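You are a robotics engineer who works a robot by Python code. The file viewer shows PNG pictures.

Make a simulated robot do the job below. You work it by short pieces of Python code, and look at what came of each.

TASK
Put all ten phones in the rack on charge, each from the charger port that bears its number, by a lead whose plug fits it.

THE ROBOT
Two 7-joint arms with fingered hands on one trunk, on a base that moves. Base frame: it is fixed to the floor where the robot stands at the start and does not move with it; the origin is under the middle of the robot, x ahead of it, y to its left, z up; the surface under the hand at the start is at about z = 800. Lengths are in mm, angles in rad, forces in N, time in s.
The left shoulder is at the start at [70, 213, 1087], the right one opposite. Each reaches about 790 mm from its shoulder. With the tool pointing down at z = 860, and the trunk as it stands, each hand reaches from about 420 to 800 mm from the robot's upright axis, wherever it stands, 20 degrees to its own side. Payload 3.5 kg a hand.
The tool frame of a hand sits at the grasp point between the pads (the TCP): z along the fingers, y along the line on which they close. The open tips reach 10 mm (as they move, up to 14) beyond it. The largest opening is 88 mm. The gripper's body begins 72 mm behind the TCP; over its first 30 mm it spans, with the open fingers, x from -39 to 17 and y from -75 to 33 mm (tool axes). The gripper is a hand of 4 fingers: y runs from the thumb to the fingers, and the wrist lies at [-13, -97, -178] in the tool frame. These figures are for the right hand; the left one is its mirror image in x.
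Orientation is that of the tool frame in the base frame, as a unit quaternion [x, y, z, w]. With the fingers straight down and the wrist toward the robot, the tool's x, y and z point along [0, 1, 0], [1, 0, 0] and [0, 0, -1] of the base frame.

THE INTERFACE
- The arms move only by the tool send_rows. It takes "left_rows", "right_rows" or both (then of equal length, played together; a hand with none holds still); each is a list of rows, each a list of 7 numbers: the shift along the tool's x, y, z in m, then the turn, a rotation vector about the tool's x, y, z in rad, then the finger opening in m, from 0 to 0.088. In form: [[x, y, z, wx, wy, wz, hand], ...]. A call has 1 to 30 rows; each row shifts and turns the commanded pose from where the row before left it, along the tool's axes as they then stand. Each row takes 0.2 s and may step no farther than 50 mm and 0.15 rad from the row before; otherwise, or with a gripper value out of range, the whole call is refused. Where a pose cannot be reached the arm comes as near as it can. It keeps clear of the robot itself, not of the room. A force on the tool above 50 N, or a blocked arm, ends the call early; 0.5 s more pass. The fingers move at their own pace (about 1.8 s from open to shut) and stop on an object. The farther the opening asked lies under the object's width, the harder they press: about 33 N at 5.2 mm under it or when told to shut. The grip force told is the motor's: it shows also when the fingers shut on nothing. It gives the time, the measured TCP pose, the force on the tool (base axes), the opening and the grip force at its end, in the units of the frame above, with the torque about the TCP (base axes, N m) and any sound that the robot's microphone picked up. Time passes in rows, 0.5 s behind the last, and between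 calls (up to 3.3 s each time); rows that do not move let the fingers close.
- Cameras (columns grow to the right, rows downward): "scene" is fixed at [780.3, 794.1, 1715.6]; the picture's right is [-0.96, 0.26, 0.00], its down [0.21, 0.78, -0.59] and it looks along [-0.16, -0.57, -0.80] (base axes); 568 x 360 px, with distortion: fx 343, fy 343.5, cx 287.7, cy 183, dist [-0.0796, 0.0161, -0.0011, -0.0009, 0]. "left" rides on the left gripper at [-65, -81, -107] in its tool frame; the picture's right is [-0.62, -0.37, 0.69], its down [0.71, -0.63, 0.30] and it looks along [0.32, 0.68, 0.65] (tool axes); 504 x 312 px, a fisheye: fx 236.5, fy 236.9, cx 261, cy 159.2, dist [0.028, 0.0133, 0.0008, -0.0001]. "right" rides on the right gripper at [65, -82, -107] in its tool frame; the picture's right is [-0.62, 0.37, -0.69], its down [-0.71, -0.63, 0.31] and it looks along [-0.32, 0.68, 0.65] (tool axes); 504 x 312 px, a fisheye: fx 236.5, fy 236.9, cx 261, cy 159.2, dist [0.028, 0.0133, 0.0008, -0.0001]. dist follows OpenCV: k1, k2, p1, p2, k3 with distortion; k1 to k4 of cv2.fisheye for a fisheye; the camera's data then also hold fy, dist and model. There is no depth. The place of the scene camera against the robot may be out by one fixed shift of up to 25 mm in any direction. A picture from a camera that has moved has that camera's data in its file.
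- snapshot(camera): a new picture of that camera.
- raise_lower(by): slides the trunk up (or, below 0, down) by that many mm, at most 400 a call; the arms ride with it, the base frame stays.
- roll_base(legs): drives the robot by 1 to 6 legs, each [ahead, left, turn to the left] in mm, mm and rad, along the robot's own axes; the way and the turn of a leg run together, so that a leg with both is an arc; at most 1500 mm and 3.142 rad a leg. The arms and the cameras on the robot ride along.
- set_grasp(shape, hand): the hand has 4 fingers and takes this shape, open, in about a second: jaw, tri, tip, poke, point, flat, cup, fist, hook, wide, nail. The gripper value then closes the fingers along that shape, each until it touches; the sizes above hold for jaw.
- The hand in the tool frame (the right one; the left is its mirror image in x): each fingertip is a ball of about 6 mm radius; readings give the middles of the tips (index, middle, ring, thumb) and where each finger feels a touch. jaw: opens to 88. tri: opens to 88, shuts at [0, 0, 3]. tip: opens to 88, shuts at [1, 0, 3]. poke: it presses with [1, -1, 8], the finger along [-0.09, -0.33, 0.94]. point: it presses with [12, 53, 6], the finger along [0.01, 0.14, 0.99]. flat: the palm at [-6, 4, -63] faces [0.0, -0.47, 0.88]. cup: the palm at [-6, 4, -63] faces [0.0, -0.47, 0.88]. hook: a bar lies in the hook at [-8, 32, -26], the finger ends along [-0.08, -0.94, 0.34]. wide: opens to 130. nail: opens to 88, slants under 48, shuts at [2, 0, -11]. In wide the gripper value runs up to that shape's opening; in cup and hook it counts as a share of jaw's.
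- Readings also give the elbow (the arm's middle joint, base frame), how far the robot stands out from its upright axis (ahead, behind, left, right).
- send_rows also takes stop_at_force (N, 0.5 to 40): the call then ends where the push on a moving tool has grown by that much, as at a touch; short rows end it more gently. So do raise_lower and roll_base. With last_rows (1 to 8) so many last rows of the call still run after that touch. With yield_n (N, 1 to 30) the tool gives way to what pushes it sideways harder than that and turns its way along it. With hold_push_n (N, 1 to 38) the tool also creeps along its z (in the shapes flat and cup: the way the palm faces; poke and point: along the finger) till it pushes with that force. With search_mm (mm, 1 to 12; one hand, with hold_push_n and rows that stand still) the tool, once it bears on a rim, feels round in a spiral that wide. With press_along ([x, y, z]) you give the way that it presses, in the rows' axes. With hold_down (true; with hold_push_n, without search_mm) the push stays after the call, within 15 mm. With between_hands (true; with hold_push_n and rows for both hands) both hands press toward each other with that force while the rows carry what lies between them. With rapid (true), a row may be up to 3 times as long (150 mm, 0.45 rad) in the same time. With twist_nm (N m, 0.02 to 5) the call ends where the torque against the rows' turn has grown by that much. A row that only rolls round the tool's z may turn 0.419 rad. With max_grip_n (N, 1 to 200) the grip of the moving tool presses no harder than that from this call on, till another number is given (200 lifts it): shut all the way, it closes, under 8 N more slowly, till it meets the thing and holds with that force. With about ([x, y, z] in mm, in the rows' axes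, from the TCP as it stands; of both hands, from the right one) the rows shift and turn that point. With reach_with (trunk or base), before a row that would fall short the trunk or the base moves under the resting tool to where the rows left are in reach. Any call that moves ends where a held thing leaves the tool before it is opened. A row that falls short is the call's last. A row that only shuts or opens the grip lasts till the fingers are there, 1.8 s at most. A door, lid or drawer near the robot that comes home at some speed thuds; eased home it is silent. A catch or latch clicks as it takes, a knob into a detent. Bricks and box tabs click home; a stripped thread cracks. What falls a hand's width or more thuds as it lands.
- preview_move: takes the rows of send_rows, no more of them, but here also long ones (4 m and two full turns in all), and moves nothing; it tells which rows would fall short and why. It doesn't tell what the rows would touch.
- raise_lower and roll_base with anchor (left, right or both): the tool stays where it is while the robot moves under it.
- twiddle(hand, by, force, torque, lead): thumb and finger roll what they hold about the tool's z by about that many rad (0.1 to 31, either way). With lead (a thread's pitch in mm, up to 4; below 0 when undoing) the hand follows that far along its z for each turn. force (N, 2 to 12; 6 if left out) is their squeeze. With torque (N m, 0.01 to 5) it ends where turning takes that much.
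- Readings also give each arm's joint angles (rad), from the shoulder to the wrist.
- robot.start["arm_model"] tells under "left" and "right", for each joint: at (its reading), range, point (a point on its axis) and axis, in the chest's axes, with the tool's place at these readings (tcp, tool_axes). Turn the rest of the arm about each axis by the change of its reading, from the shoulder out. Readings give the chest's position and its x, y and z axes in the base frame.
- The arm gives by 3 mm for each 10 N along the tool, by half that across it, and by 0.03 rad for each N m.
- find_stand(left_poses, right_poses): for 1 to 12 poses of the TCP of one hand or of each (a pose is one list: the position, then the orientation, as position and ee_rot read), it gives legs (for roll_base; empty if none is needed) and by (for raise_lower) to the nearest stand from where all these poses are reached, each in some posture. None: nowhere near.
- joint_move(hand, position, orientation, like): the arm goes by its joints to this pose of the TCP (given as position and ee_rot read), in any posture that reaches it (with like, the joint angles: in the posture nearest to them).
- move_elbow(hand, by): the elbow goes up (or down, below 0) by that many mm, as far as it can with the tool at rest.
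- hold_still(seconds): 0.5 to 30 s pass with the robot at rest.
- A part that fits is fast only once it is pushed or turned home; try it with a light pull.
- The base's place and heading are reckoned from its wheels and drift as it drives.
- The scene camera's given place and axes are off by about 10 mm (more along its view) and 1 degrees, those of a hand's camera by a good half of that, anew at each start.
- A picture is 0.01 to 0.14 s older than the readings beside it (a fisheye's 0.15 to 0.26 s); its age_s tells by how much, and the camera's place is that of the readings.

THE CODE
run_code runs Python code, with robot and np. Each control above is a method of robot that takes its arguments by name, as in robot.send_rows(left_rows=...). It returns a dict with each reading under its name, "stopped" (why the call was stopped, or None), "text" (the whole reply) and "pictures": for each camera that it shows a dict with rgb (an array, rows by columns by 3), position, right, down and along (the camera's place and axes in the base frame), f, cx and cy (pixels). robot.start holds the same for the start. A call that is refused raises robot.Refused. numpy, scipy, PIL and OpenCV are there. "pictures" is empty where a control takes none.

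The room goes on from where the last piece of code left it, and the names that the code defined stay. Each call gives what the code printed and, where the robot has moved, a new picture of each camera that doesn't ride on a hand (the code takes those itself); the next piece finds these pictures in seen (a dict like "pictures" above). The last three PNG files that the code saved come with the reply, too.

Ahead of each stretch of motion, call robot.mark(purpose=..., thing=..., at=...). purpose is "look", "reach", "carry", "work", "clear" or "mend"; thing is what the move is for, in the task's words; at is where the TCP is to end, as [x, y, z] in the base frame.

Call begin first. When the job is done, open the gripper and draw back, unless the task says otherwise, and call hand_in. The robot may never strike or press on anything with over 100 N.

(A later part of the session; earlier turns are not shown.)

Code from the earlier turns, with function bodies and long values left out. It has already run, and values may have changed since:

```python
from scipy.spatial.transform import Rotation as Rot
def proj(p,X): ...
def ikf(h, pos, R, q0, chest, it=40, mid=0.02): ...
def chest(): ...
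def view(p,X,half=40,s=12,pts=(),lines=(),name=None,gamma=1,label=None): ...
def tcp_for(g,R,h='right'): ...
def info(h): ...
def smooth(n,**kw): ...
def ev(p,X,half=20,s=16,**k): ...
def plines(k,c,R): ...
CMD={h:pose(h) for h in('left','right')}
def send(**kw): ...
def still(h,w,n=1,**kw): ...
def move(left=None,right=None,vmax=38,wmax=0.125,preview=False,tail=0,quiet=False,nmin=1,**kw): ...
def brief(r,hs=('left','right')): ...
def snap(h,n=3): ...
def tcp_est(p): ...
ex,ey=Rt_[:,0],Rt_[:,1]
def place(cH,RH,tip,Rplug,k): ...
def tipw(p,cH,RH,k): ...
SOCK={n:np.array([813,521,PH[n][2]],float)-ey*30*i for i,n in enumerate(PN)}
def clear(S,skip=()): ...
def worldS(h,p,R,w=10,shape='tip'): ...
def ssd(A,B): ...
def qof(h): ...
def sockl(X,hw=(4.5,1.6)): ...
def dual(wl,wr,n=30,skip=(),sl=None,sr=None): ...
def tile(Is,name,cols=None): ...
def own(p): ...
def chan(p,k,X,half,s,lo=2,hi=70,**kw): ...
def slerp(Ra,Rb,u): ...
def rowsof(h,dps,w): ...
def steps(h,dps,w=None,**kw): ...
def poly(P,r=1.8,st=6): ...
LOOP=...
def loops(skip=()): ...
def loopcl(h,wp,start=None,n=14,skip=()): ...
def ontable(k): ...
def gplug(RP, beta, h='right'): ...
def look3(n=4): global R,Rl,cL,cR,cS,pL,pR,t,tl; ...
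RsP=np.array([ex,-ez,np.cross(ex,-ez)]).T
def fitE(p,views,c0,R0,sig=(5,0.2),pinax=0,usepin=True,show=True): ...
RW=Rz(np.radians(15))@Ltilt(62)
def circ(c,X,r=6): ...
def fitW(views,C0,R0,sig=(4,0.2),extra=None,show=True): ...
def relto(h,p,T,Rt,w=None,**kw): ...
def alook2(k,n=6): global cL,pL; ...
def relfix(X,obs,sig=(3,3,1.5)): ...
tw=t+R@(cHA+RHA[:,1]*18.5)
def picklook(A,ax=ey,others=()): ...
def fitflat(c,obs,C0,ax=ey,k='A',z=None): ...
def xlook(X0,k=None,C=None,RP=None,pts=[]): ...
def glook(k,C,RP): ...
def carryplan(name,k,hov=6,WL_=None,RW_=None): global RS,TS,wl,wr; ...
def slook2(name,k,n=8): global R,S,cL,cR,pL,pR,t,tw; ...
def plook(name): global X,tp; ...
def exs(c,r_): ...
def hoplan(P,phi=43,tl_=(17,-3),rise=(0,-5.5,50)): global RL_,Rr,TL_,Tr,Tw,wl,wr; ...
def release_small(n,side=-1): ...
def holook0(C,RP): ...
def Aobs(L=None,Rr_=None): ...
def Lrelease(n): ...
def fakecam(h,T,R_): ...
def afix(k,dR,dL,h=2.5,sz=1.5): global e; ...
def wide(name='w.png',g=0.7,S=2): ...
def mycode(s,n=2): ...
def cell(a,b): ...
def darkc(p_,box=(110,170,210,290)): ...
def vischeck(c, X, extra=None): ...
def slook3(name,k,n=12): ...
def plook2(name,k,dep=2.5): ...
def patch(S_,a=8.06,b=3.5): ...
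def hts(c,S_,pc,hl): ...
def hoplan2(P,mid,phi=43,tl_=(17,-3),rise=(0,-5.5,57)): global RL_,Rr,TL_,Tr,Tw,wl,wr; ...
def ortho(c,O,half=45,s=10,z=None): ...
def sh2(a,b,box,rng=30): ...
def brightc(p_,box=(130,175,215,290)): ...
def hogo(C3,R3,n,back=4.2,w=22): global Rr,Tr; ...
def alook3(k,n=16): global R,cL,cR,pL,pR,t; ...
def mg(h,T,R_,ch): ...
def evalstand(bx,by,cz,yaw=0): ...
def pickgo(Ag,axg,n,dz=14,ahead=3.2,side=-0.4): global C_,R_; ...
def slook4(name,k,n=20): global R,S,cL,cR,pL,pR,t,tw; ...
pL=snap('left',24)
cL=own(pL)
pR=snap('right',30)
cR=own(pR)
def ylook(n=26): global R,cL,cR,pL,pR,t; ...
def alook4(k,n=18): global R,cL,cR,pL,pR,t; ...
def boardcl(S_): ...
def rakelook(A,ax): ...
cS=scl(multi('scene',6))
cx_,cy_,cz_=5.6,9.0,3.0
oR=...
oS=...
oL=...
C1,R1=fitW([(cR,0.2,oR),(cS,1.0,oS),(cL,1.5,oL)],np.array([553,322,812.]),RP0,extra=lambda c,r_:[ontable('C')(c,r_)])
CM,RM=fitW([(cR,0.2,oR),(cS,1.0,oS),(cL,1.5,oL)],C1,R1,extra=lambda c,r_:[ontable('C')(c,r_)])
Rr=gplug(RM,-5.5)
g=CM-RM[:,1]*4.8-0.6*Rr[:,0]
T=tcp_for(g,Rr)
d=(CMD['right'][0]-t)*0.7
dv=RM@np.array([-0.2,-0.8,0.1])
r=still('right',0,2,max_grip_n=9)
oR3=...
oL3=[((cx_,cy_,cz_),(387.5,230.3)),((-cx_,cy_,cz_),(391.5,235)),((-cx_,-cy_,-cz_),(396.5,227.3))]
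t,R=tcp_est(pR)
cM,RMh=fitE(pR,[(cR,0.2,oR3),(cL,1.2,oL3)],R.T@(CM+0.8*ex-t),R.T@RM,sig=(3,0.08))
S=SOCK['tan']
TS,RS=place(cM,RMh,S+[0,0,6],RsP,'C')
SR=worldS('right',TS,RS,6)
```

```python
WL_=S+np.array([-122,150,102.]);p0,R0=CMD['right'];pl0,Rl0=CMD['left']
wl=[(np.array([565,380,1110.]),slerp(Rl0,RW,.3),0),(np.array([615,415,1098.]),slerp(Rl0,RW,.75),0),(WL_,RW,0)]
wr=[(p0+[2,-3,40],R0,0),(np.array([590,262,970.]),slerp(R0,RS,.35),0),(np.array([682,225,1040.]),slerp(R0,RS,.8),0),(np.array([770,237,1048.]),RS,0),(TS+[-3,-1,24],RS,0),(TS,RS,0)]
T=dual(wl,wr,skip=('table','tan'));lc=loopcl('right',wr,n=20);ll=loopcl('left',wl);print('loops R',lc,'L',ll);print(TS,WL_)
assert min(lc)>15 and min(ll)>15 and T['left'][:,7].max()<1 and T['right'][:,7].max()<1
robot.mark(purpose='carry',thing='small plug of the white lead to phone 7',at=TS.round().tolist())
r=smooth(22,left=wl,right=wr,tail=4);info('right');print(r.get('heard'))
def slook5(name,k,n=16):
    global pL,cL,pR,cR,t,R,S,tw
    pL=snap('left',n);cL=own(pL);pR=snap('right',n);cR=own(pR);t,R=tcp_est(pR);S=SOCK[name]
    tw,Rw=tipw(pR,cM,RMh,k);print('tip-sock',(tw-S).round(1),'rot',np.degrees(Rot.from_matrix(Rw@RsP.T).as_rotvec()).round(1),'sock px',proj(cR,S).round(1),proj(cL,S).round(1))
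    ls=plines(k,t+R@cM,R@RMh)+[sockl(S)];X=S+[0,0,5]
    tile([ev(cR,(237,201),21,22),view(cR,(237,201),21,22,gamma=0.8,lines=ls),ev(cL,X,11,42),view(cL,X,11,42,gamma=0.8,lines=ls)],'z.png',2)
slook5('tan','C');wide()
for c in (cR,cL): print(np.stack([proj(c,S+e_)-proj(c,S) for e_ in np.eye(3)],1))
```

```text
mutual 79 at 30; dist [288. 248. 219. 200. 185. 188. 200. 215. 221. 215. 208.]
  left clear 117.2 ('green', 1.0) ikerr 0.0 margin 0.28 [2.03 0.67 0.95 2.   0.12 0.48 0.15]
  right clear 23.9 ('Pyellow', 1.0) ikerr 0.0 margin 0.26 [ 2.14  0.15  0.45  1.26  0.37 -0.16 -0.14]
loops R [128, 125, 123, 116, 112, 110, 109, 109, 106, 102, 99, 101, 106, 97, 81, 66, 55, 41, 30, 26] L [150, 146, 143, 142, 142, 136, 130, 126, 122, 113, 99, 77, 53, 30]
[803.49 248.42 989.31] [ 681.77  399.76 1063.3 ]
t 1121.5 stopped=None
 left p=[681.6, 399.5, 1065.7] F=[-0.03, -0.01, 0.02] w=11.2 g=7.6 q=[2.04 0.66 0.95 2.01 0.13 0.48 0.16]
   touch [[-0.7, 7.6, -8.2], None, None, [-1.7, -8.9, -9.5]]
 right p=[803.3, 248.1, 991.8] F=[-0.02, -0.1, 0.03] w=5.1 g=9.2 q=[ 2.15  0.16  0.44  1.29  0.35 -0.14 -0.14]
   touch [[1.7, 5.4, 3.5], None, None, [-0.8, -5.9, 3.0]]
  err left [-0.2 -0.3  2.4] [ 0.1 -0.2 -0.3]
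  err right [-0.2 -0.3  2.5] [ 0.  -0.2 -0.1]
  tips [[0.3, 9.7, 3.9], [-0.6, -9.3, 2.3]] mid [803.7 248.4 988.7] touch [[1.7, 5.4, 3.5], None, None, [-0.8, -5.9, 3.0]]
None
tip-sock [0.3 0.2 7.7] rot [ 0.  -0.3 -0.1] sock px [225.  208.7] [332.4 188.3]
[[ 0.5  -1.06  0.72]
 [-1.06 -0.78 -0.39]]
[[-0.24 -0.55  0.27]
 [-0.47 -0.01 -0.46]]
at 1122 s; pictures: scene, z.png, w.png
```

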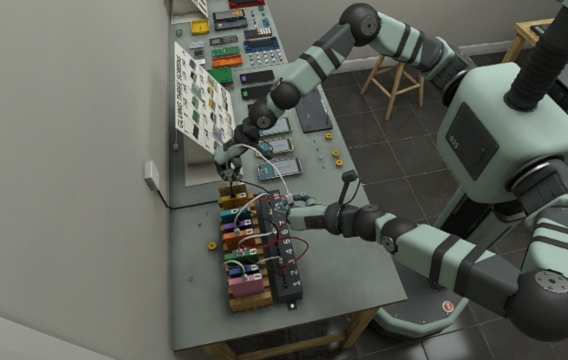

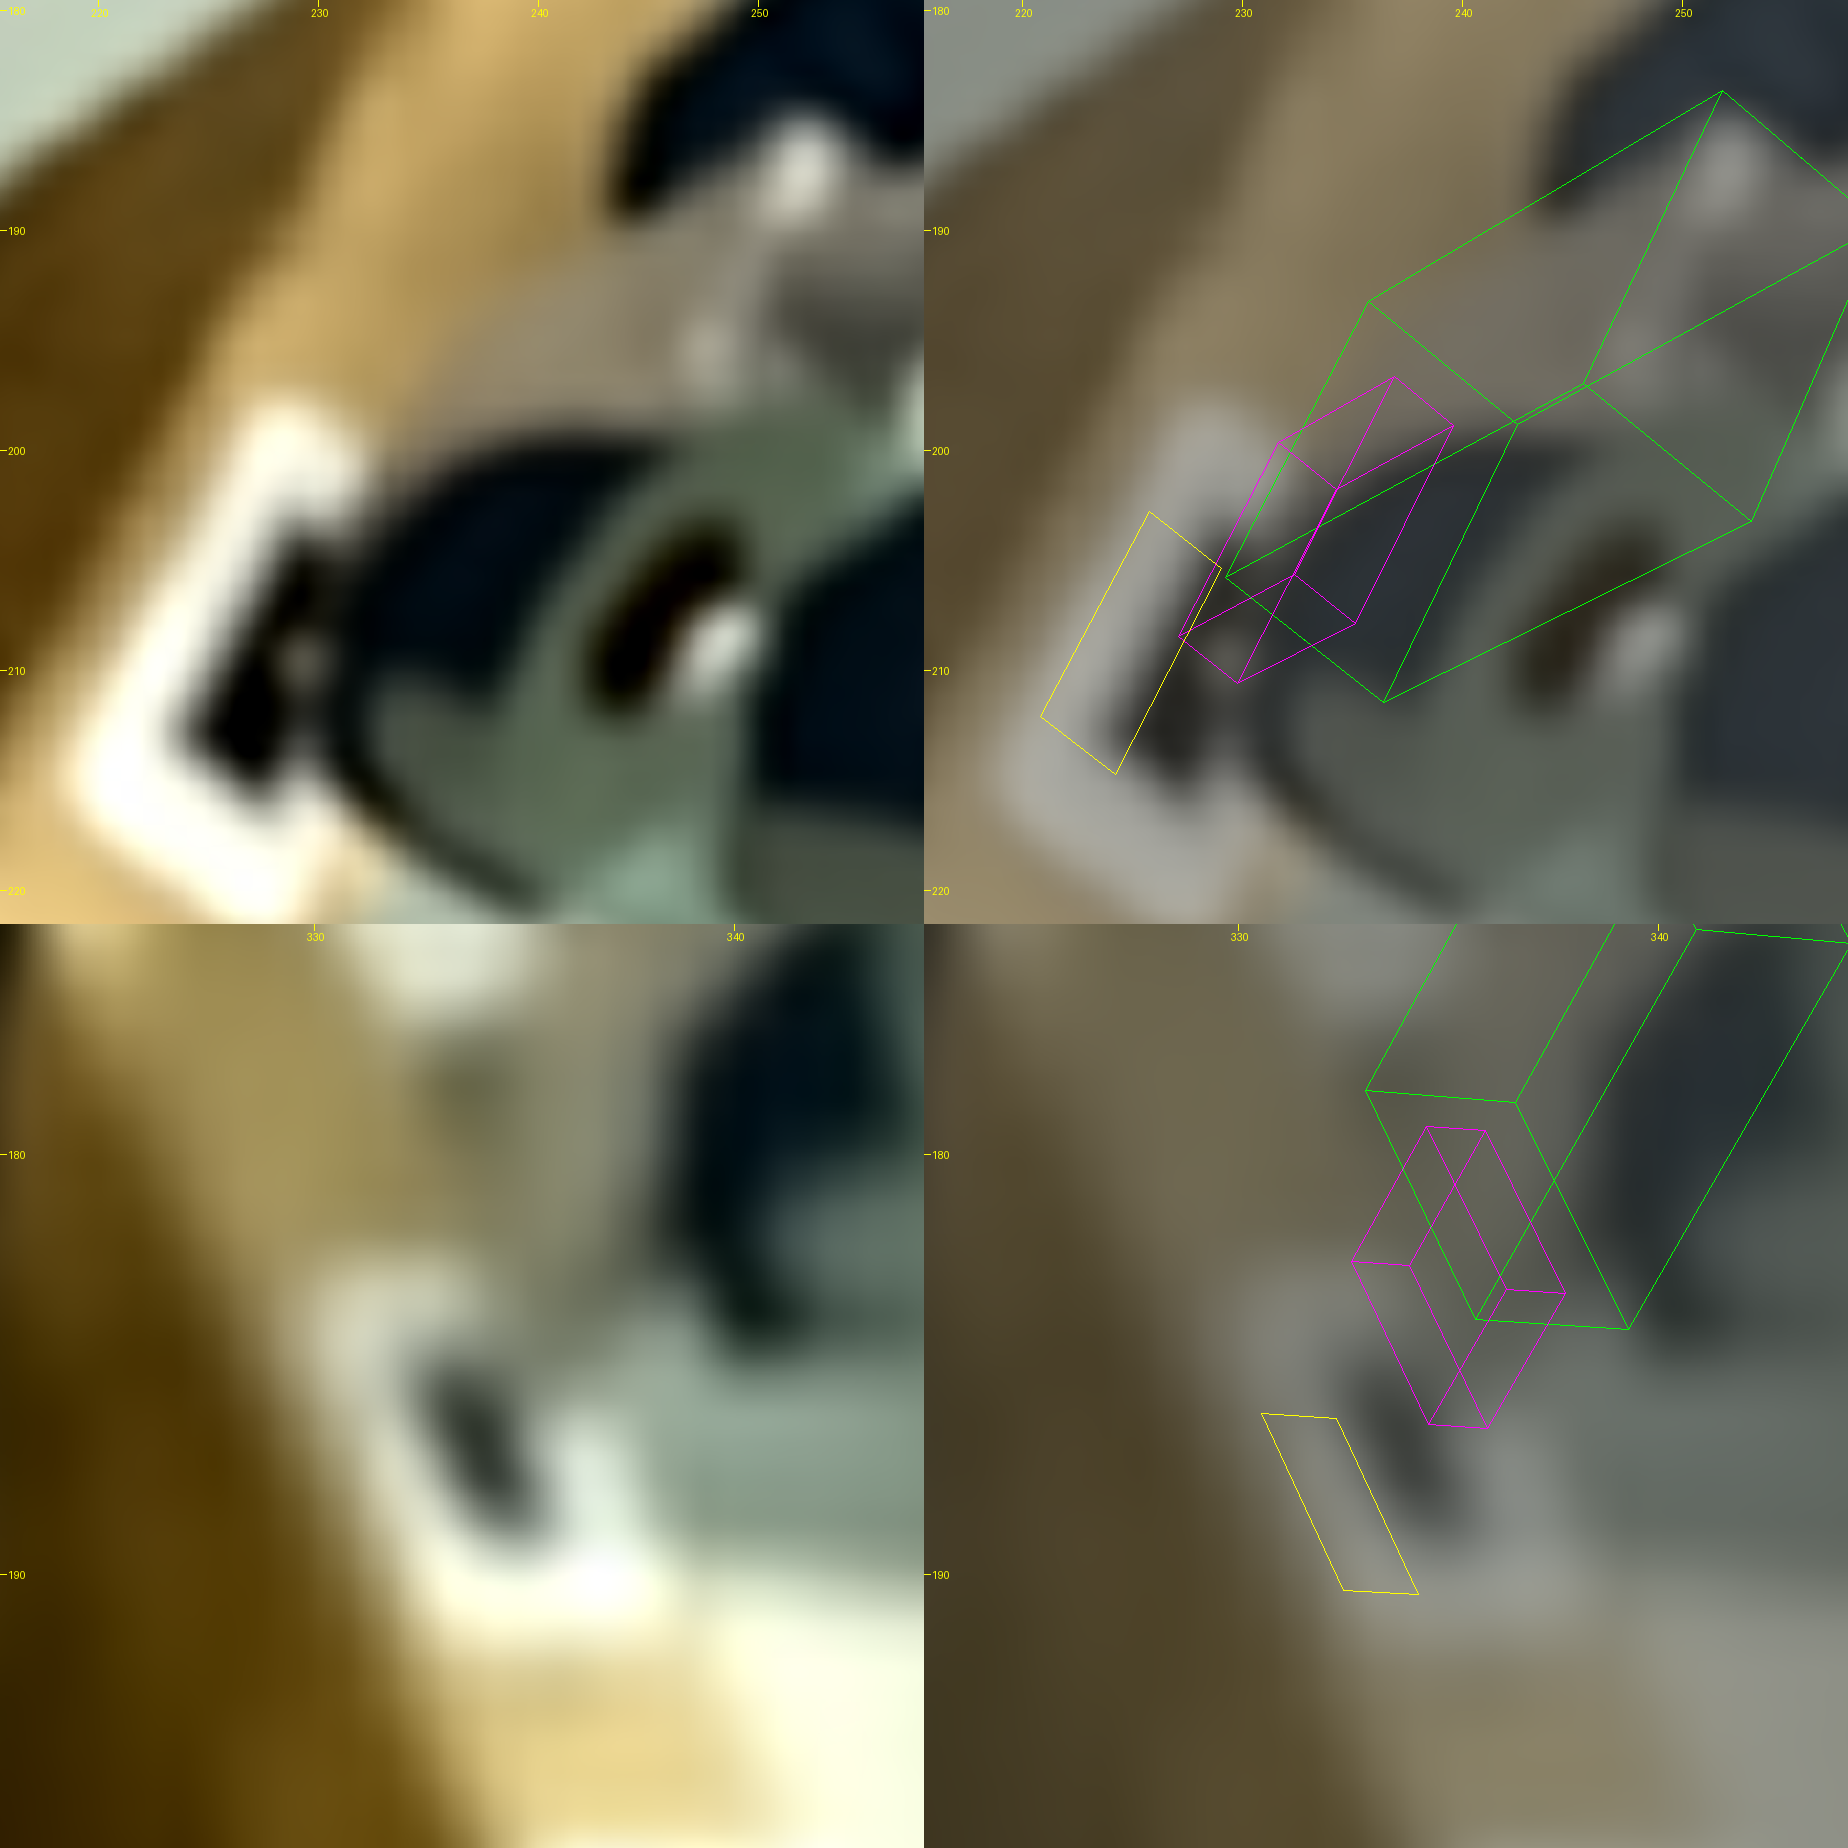

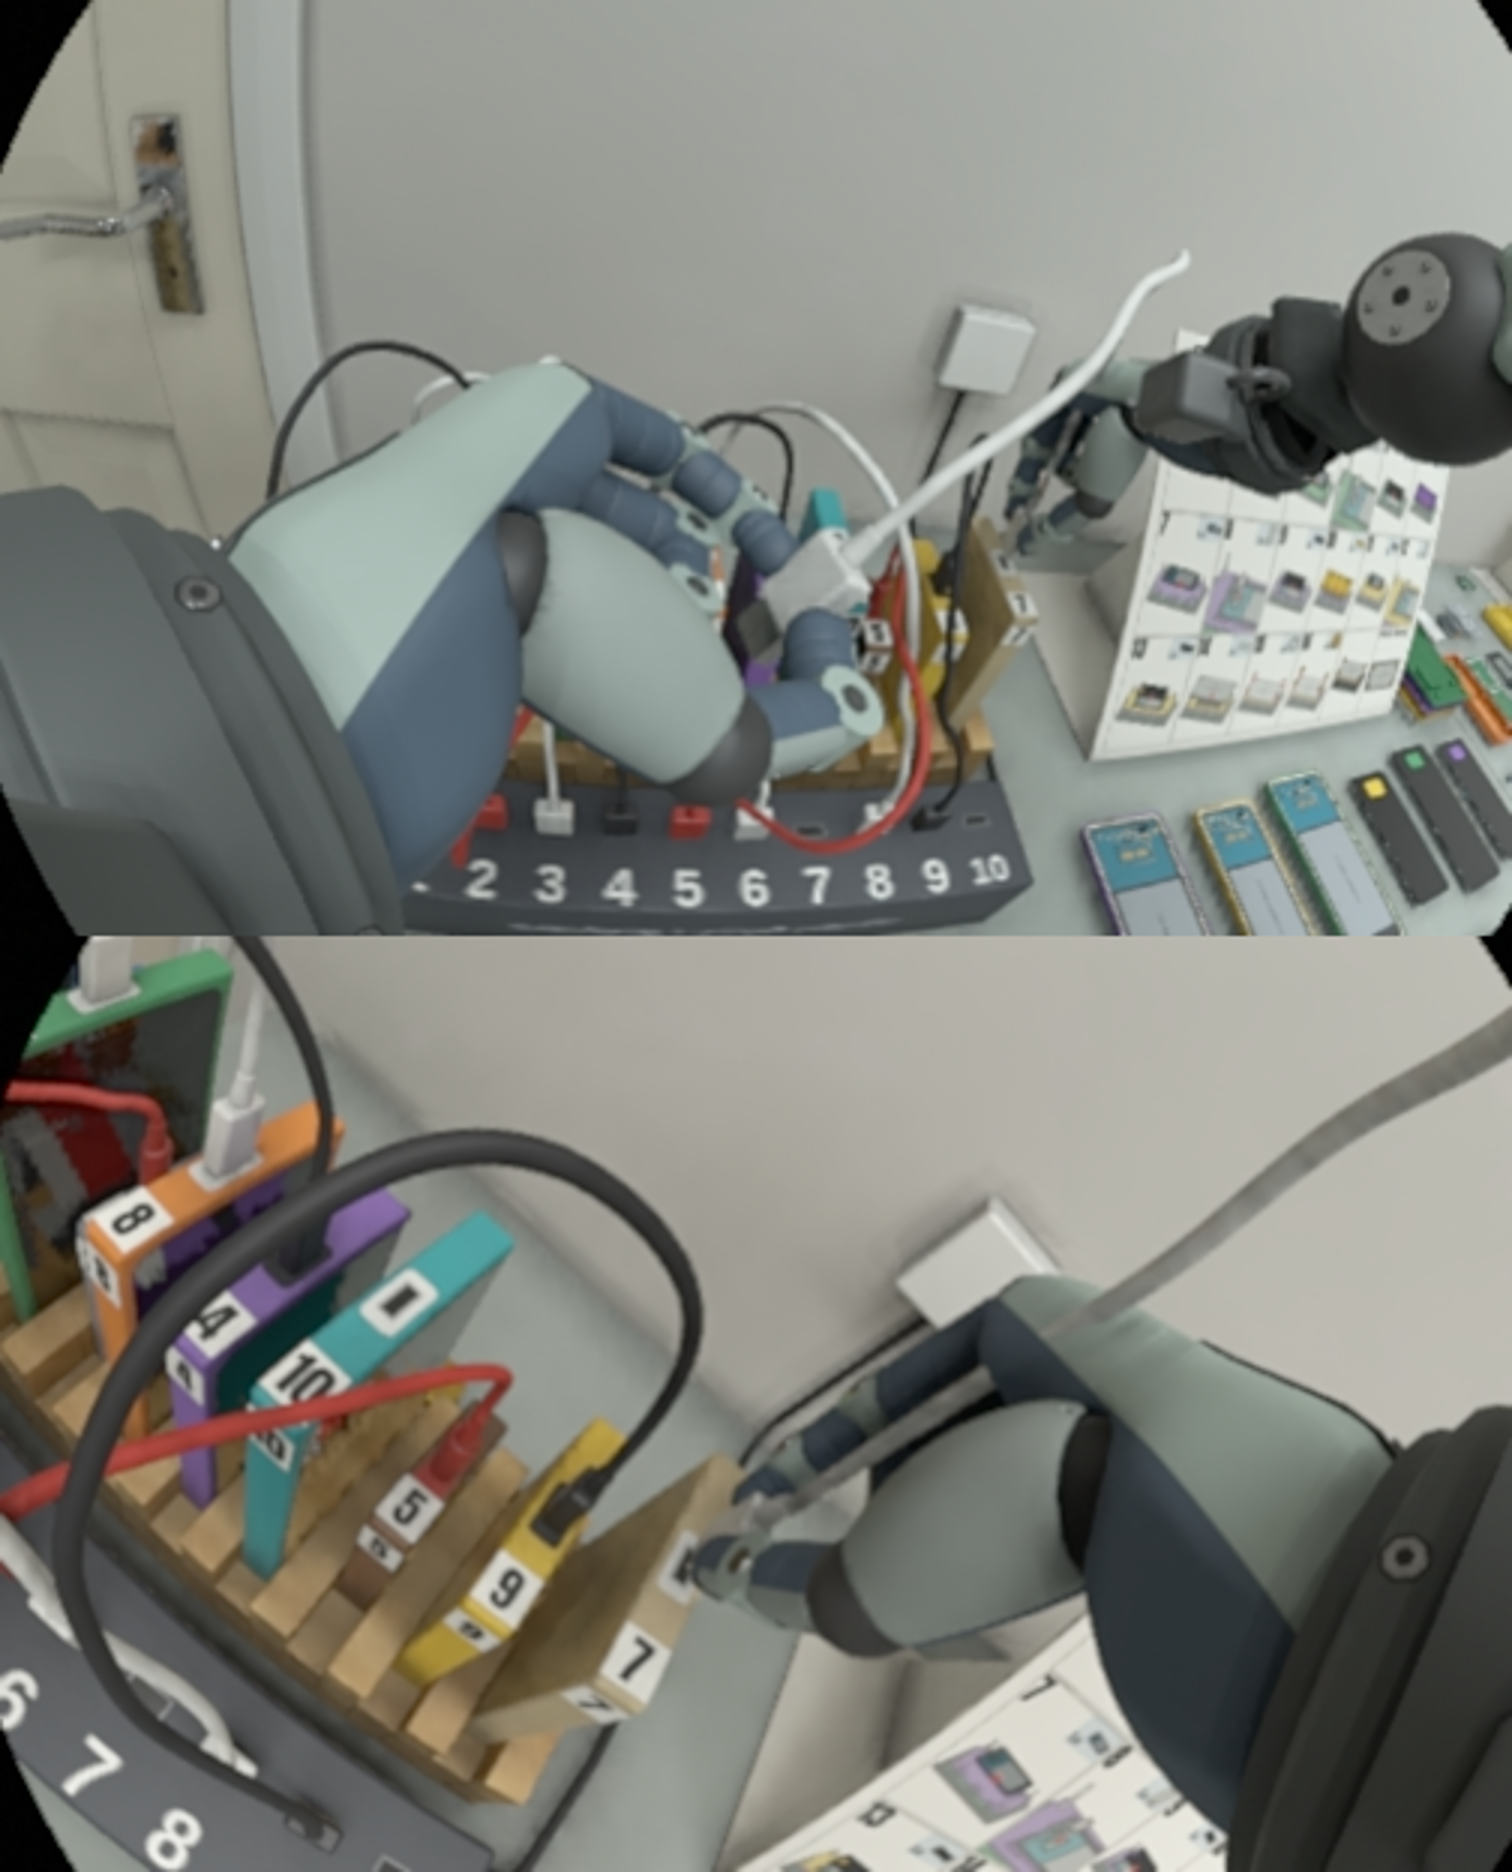

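```python
import inspect
slook5('tan','C',20);wide()
d=relfix(S+[0,0,3],[(cR,(-2.7,-0.5),0.4),(cL,(-0.7,1.0),0.7)],sig=(3,3,1.2));e=tw-S+d;print(d,e)
for c in (cR,cL): print(np.stack([proj(c,S+e_)-proj(c,S) for e_ in np.eye(3)],1))
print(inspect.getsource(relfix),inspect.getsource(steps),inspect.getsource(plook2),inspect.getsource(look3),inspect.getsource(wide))
```

```text
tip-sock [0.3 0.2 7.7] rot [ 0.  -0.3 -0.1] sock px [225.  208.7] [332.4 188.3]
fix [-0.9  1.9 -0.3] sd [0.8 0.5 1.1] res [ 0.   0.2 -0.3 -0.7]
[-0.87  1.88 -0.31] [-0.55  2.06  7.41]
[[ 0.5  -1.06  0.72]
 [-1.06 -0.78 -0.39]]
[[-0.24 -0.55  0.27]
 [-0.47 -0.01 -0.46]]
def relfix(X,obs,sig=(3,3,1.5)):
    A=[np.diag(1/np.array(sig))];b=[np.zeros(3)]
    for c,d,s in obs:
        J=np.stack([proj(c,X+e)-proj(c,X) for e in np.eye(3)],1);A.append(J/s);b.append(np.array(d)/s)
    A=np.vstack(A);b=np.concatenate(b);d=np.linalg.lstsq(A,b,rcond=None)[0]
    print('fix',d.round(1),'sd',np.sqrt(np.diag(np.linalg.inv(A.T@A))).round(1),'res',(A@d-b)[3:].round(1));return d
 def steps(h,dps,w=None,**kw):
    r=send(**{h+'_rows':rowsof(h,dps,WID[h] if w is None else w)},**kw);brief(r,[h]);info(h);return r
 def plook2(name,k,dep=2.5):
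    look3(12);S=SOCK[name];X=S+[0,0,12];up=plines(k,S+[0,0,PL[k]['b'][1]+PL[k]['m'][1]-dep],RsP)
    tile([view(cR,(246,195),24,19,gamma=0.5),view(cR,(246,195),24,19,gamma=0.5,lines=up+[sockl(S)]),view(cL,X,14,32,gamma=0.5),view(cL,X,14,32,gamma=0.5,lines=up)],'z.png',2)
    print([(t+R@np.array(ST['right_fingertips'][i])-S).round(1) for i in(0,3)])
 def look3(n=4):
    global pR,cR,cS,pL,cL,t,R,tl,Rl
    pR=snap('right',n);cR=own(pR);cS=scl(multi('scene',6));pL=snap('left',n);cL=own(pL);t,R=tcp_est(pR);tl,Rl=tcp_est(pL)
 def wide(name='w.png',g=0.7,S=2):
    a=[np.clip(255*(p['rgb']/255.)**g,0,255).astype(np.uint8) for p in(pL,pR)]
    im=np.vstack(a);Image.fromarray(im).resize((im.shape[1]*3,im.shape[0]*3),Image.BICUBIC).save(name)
at 1122 s; pictures: z.png, w.png
```

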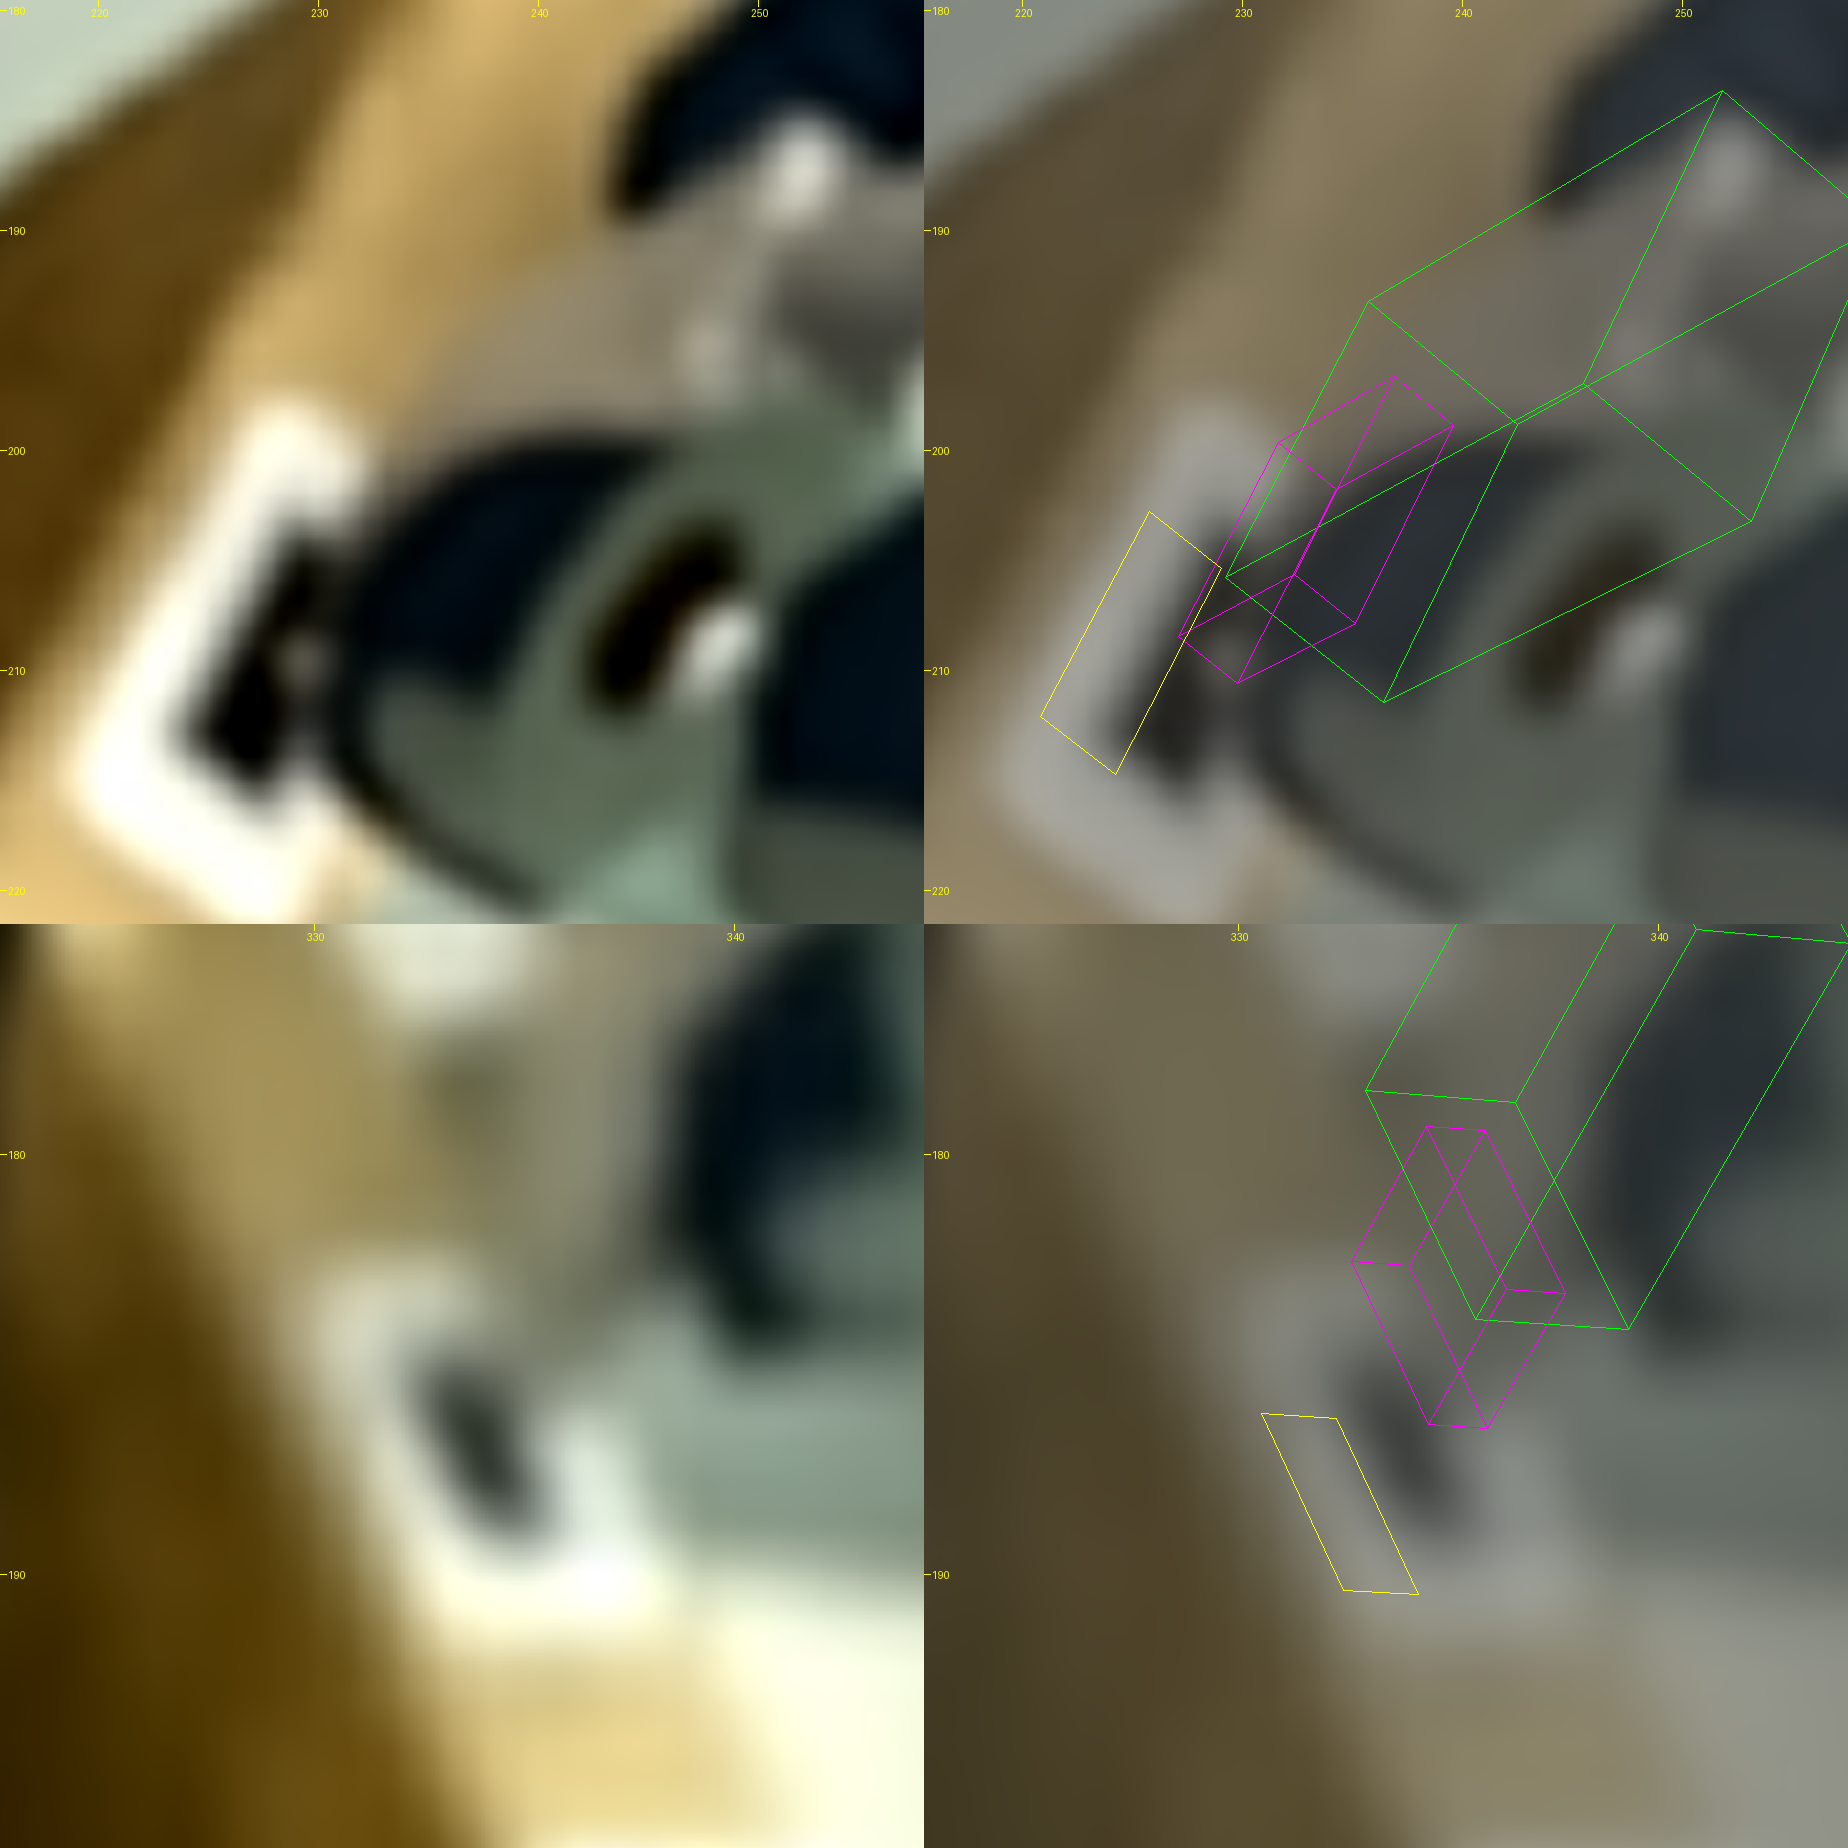

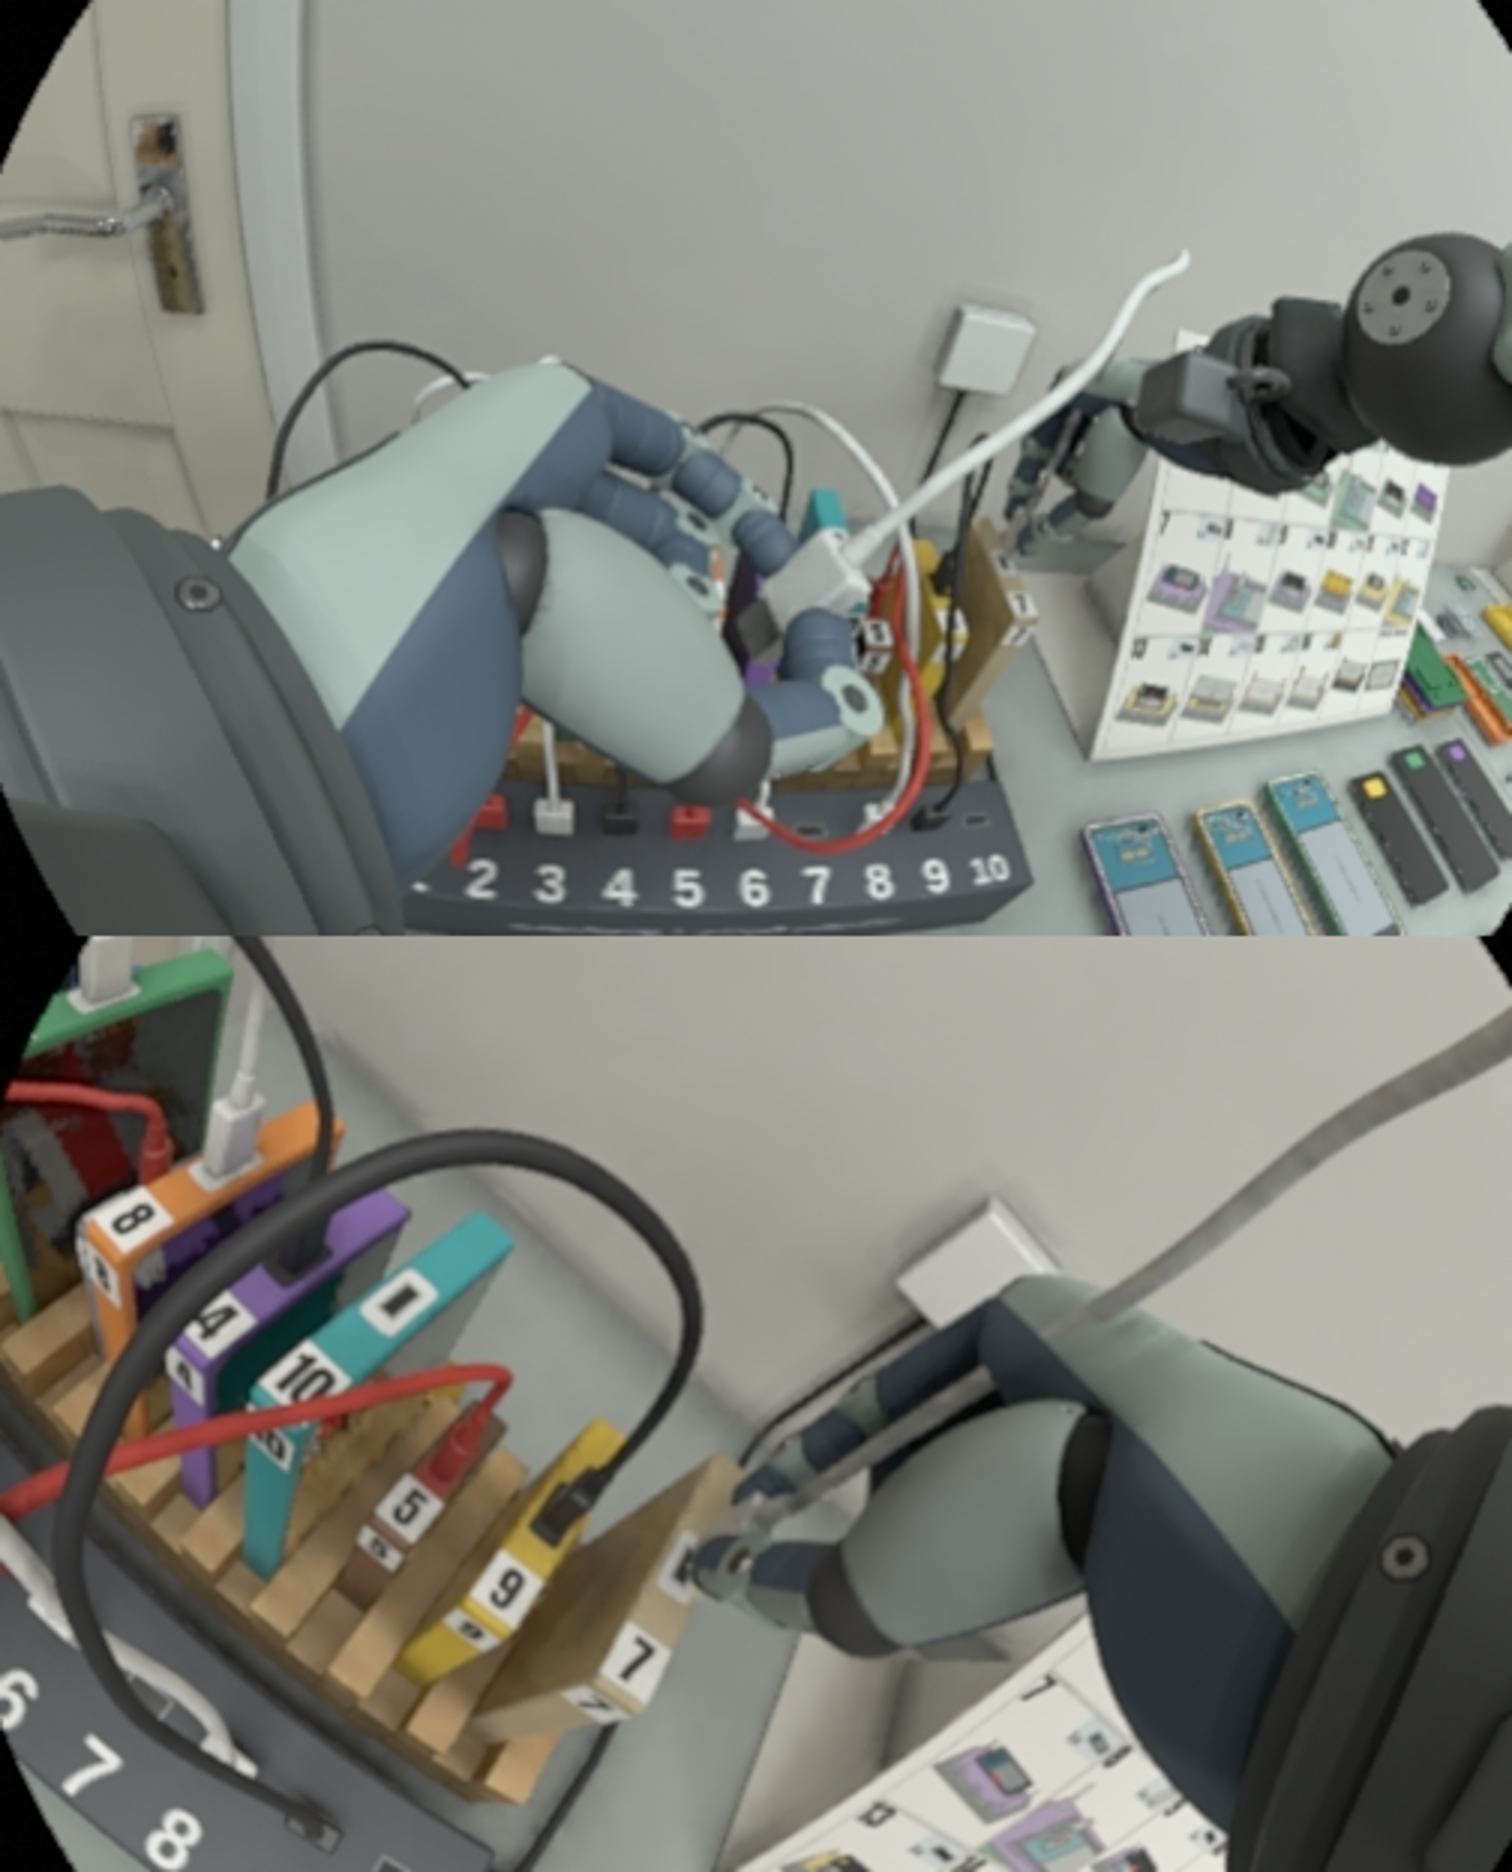

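```python
robot.mark(purpose='work',thing='small plug into phone 7',at=(CMD['right'][0]+[0.5,-2,-14]).round().tolist())
r=steps('right',[[0.3,-1.2,-2.4],[0.25,-0.8,-3.0]]+[[0,0,0]]*4,0)
slook5('tan','C',20)
```

```text
t 1122.8 stopped=None
 right p=[803.9, 246.6, 984.1] F=[0.14, 0.1, 0.72] w=5.1 g=9.1 q=[ 2.14  0.17  0.44  1.29  0.35 -0.13 -0.14]
   touch [[1.2, 6.5, 3.9], None, None, [1.6, -5.5, 3.6]]
  tips [[0.3, 9.7, 3.9], [1.9, -11.0, 2.8]] mid [803.6 248.2 980.9] touch [[1.2, 6.5, 3.9], None, None, [1.6, -5.5, 3.6]]
tip-sock [ 0.4 -2.1  1.4] rot [-0.  -0.3 -0.1] sock px [227.2 204.4] [332.4 188.4]
at 1123 s; pictures: scene, z.png
```

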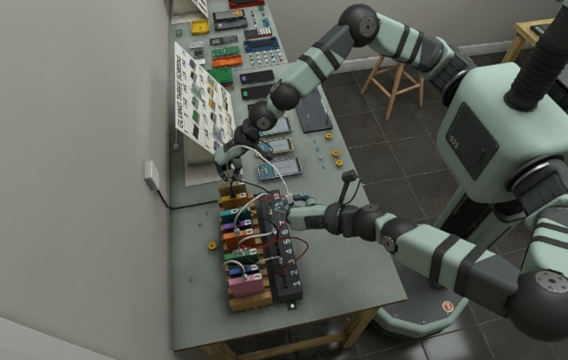

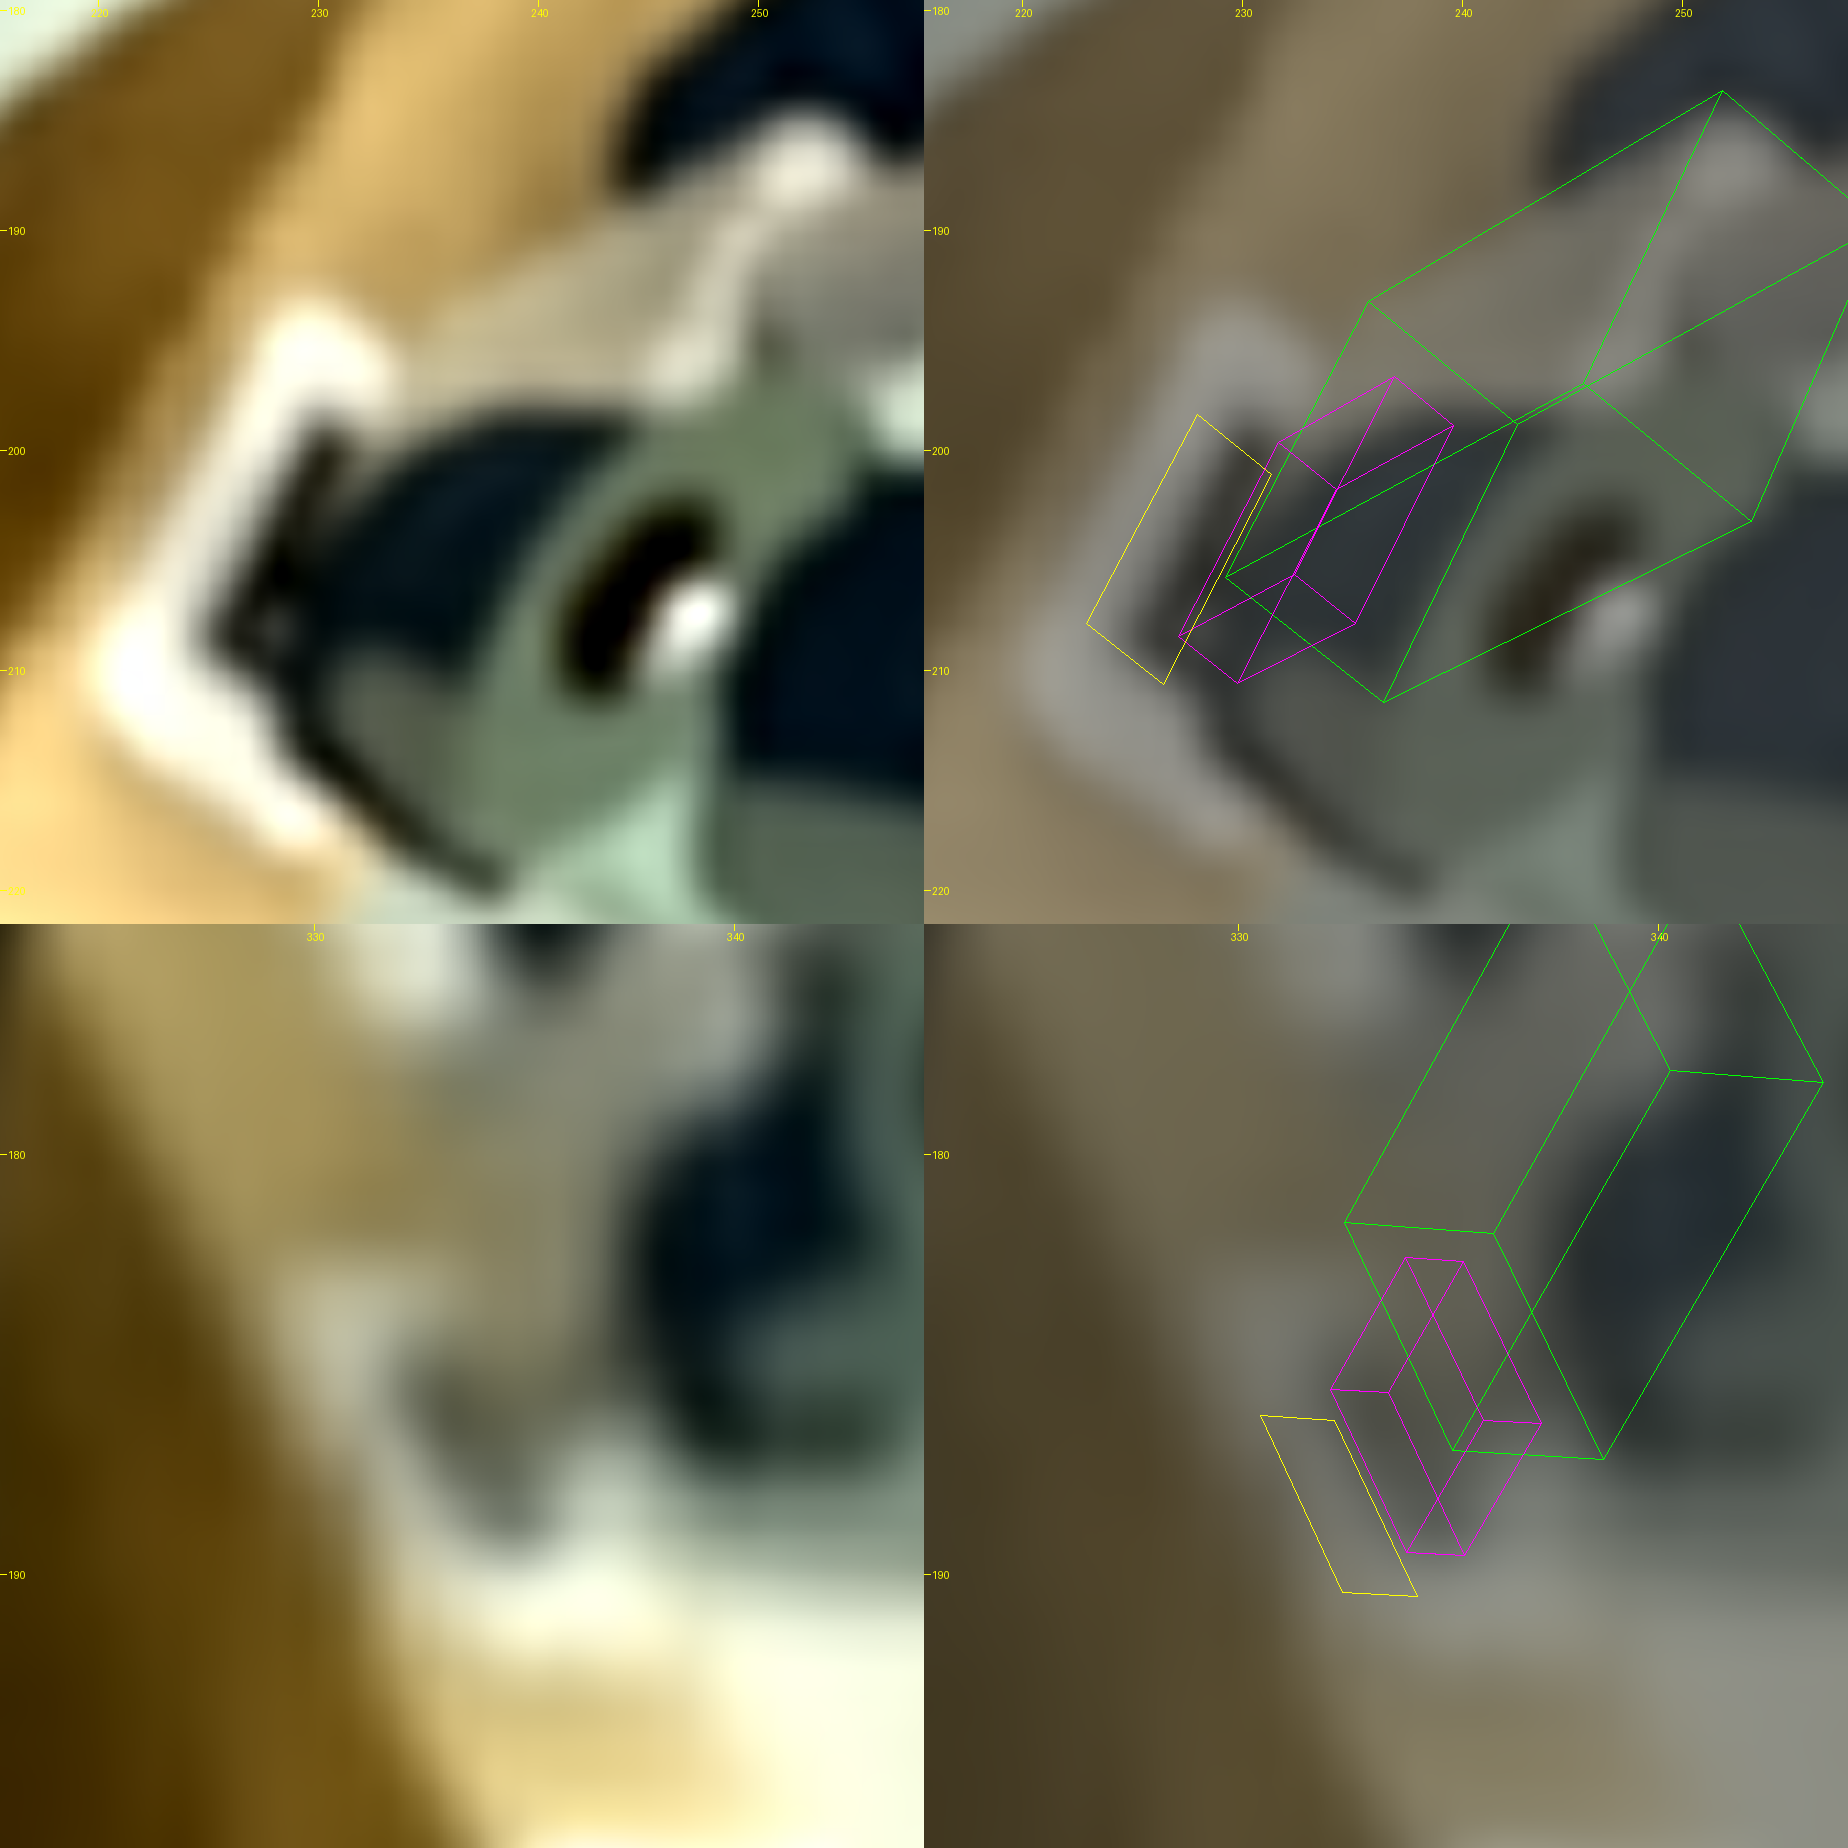

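```python
r=still('right',0,4);brief(r,['right']);info('right');print(r.get('heard'))
slook5('tan','C',20)
tile([ev(cR,(230,205),12,38),chan(cR,(.3,.5,.2),(230,205),12,38,lo=1,hi=60),ev(cL,S+[0,0,3],7,66),view(cR,(215,215),50,9,gamma=0.7)],'s.png',2)
```

```text
t 1123.7 stopped=None
 right p=[803.7, 246.7, 984.3] F=[-0.31, 0.16, 0.44] w=3.6 g=8.9 q=[ 2.14  0.17  0.44  1.29  0.35 -0.14 -0.14]
   touch [[1.1, 5.9, 3.8], None, None, [1.0, -6.0, 2.9]]
  tips [[0.3, 9.7, 3.9], [1.0, -9.6, 3.7]] mid [804.1 247.8 980.6] touch [[1.1, 5.9, 3.8], None, None, [1.0, -6.0, 2.9]]
None
tip-sock [ 0.2 -2.   1.7] rot [-0.  -0.3 -0.1] sock px [227.2 204.3] [332.4 188.3]
at 1124 s; pictures: scene, z.png, s.png
```

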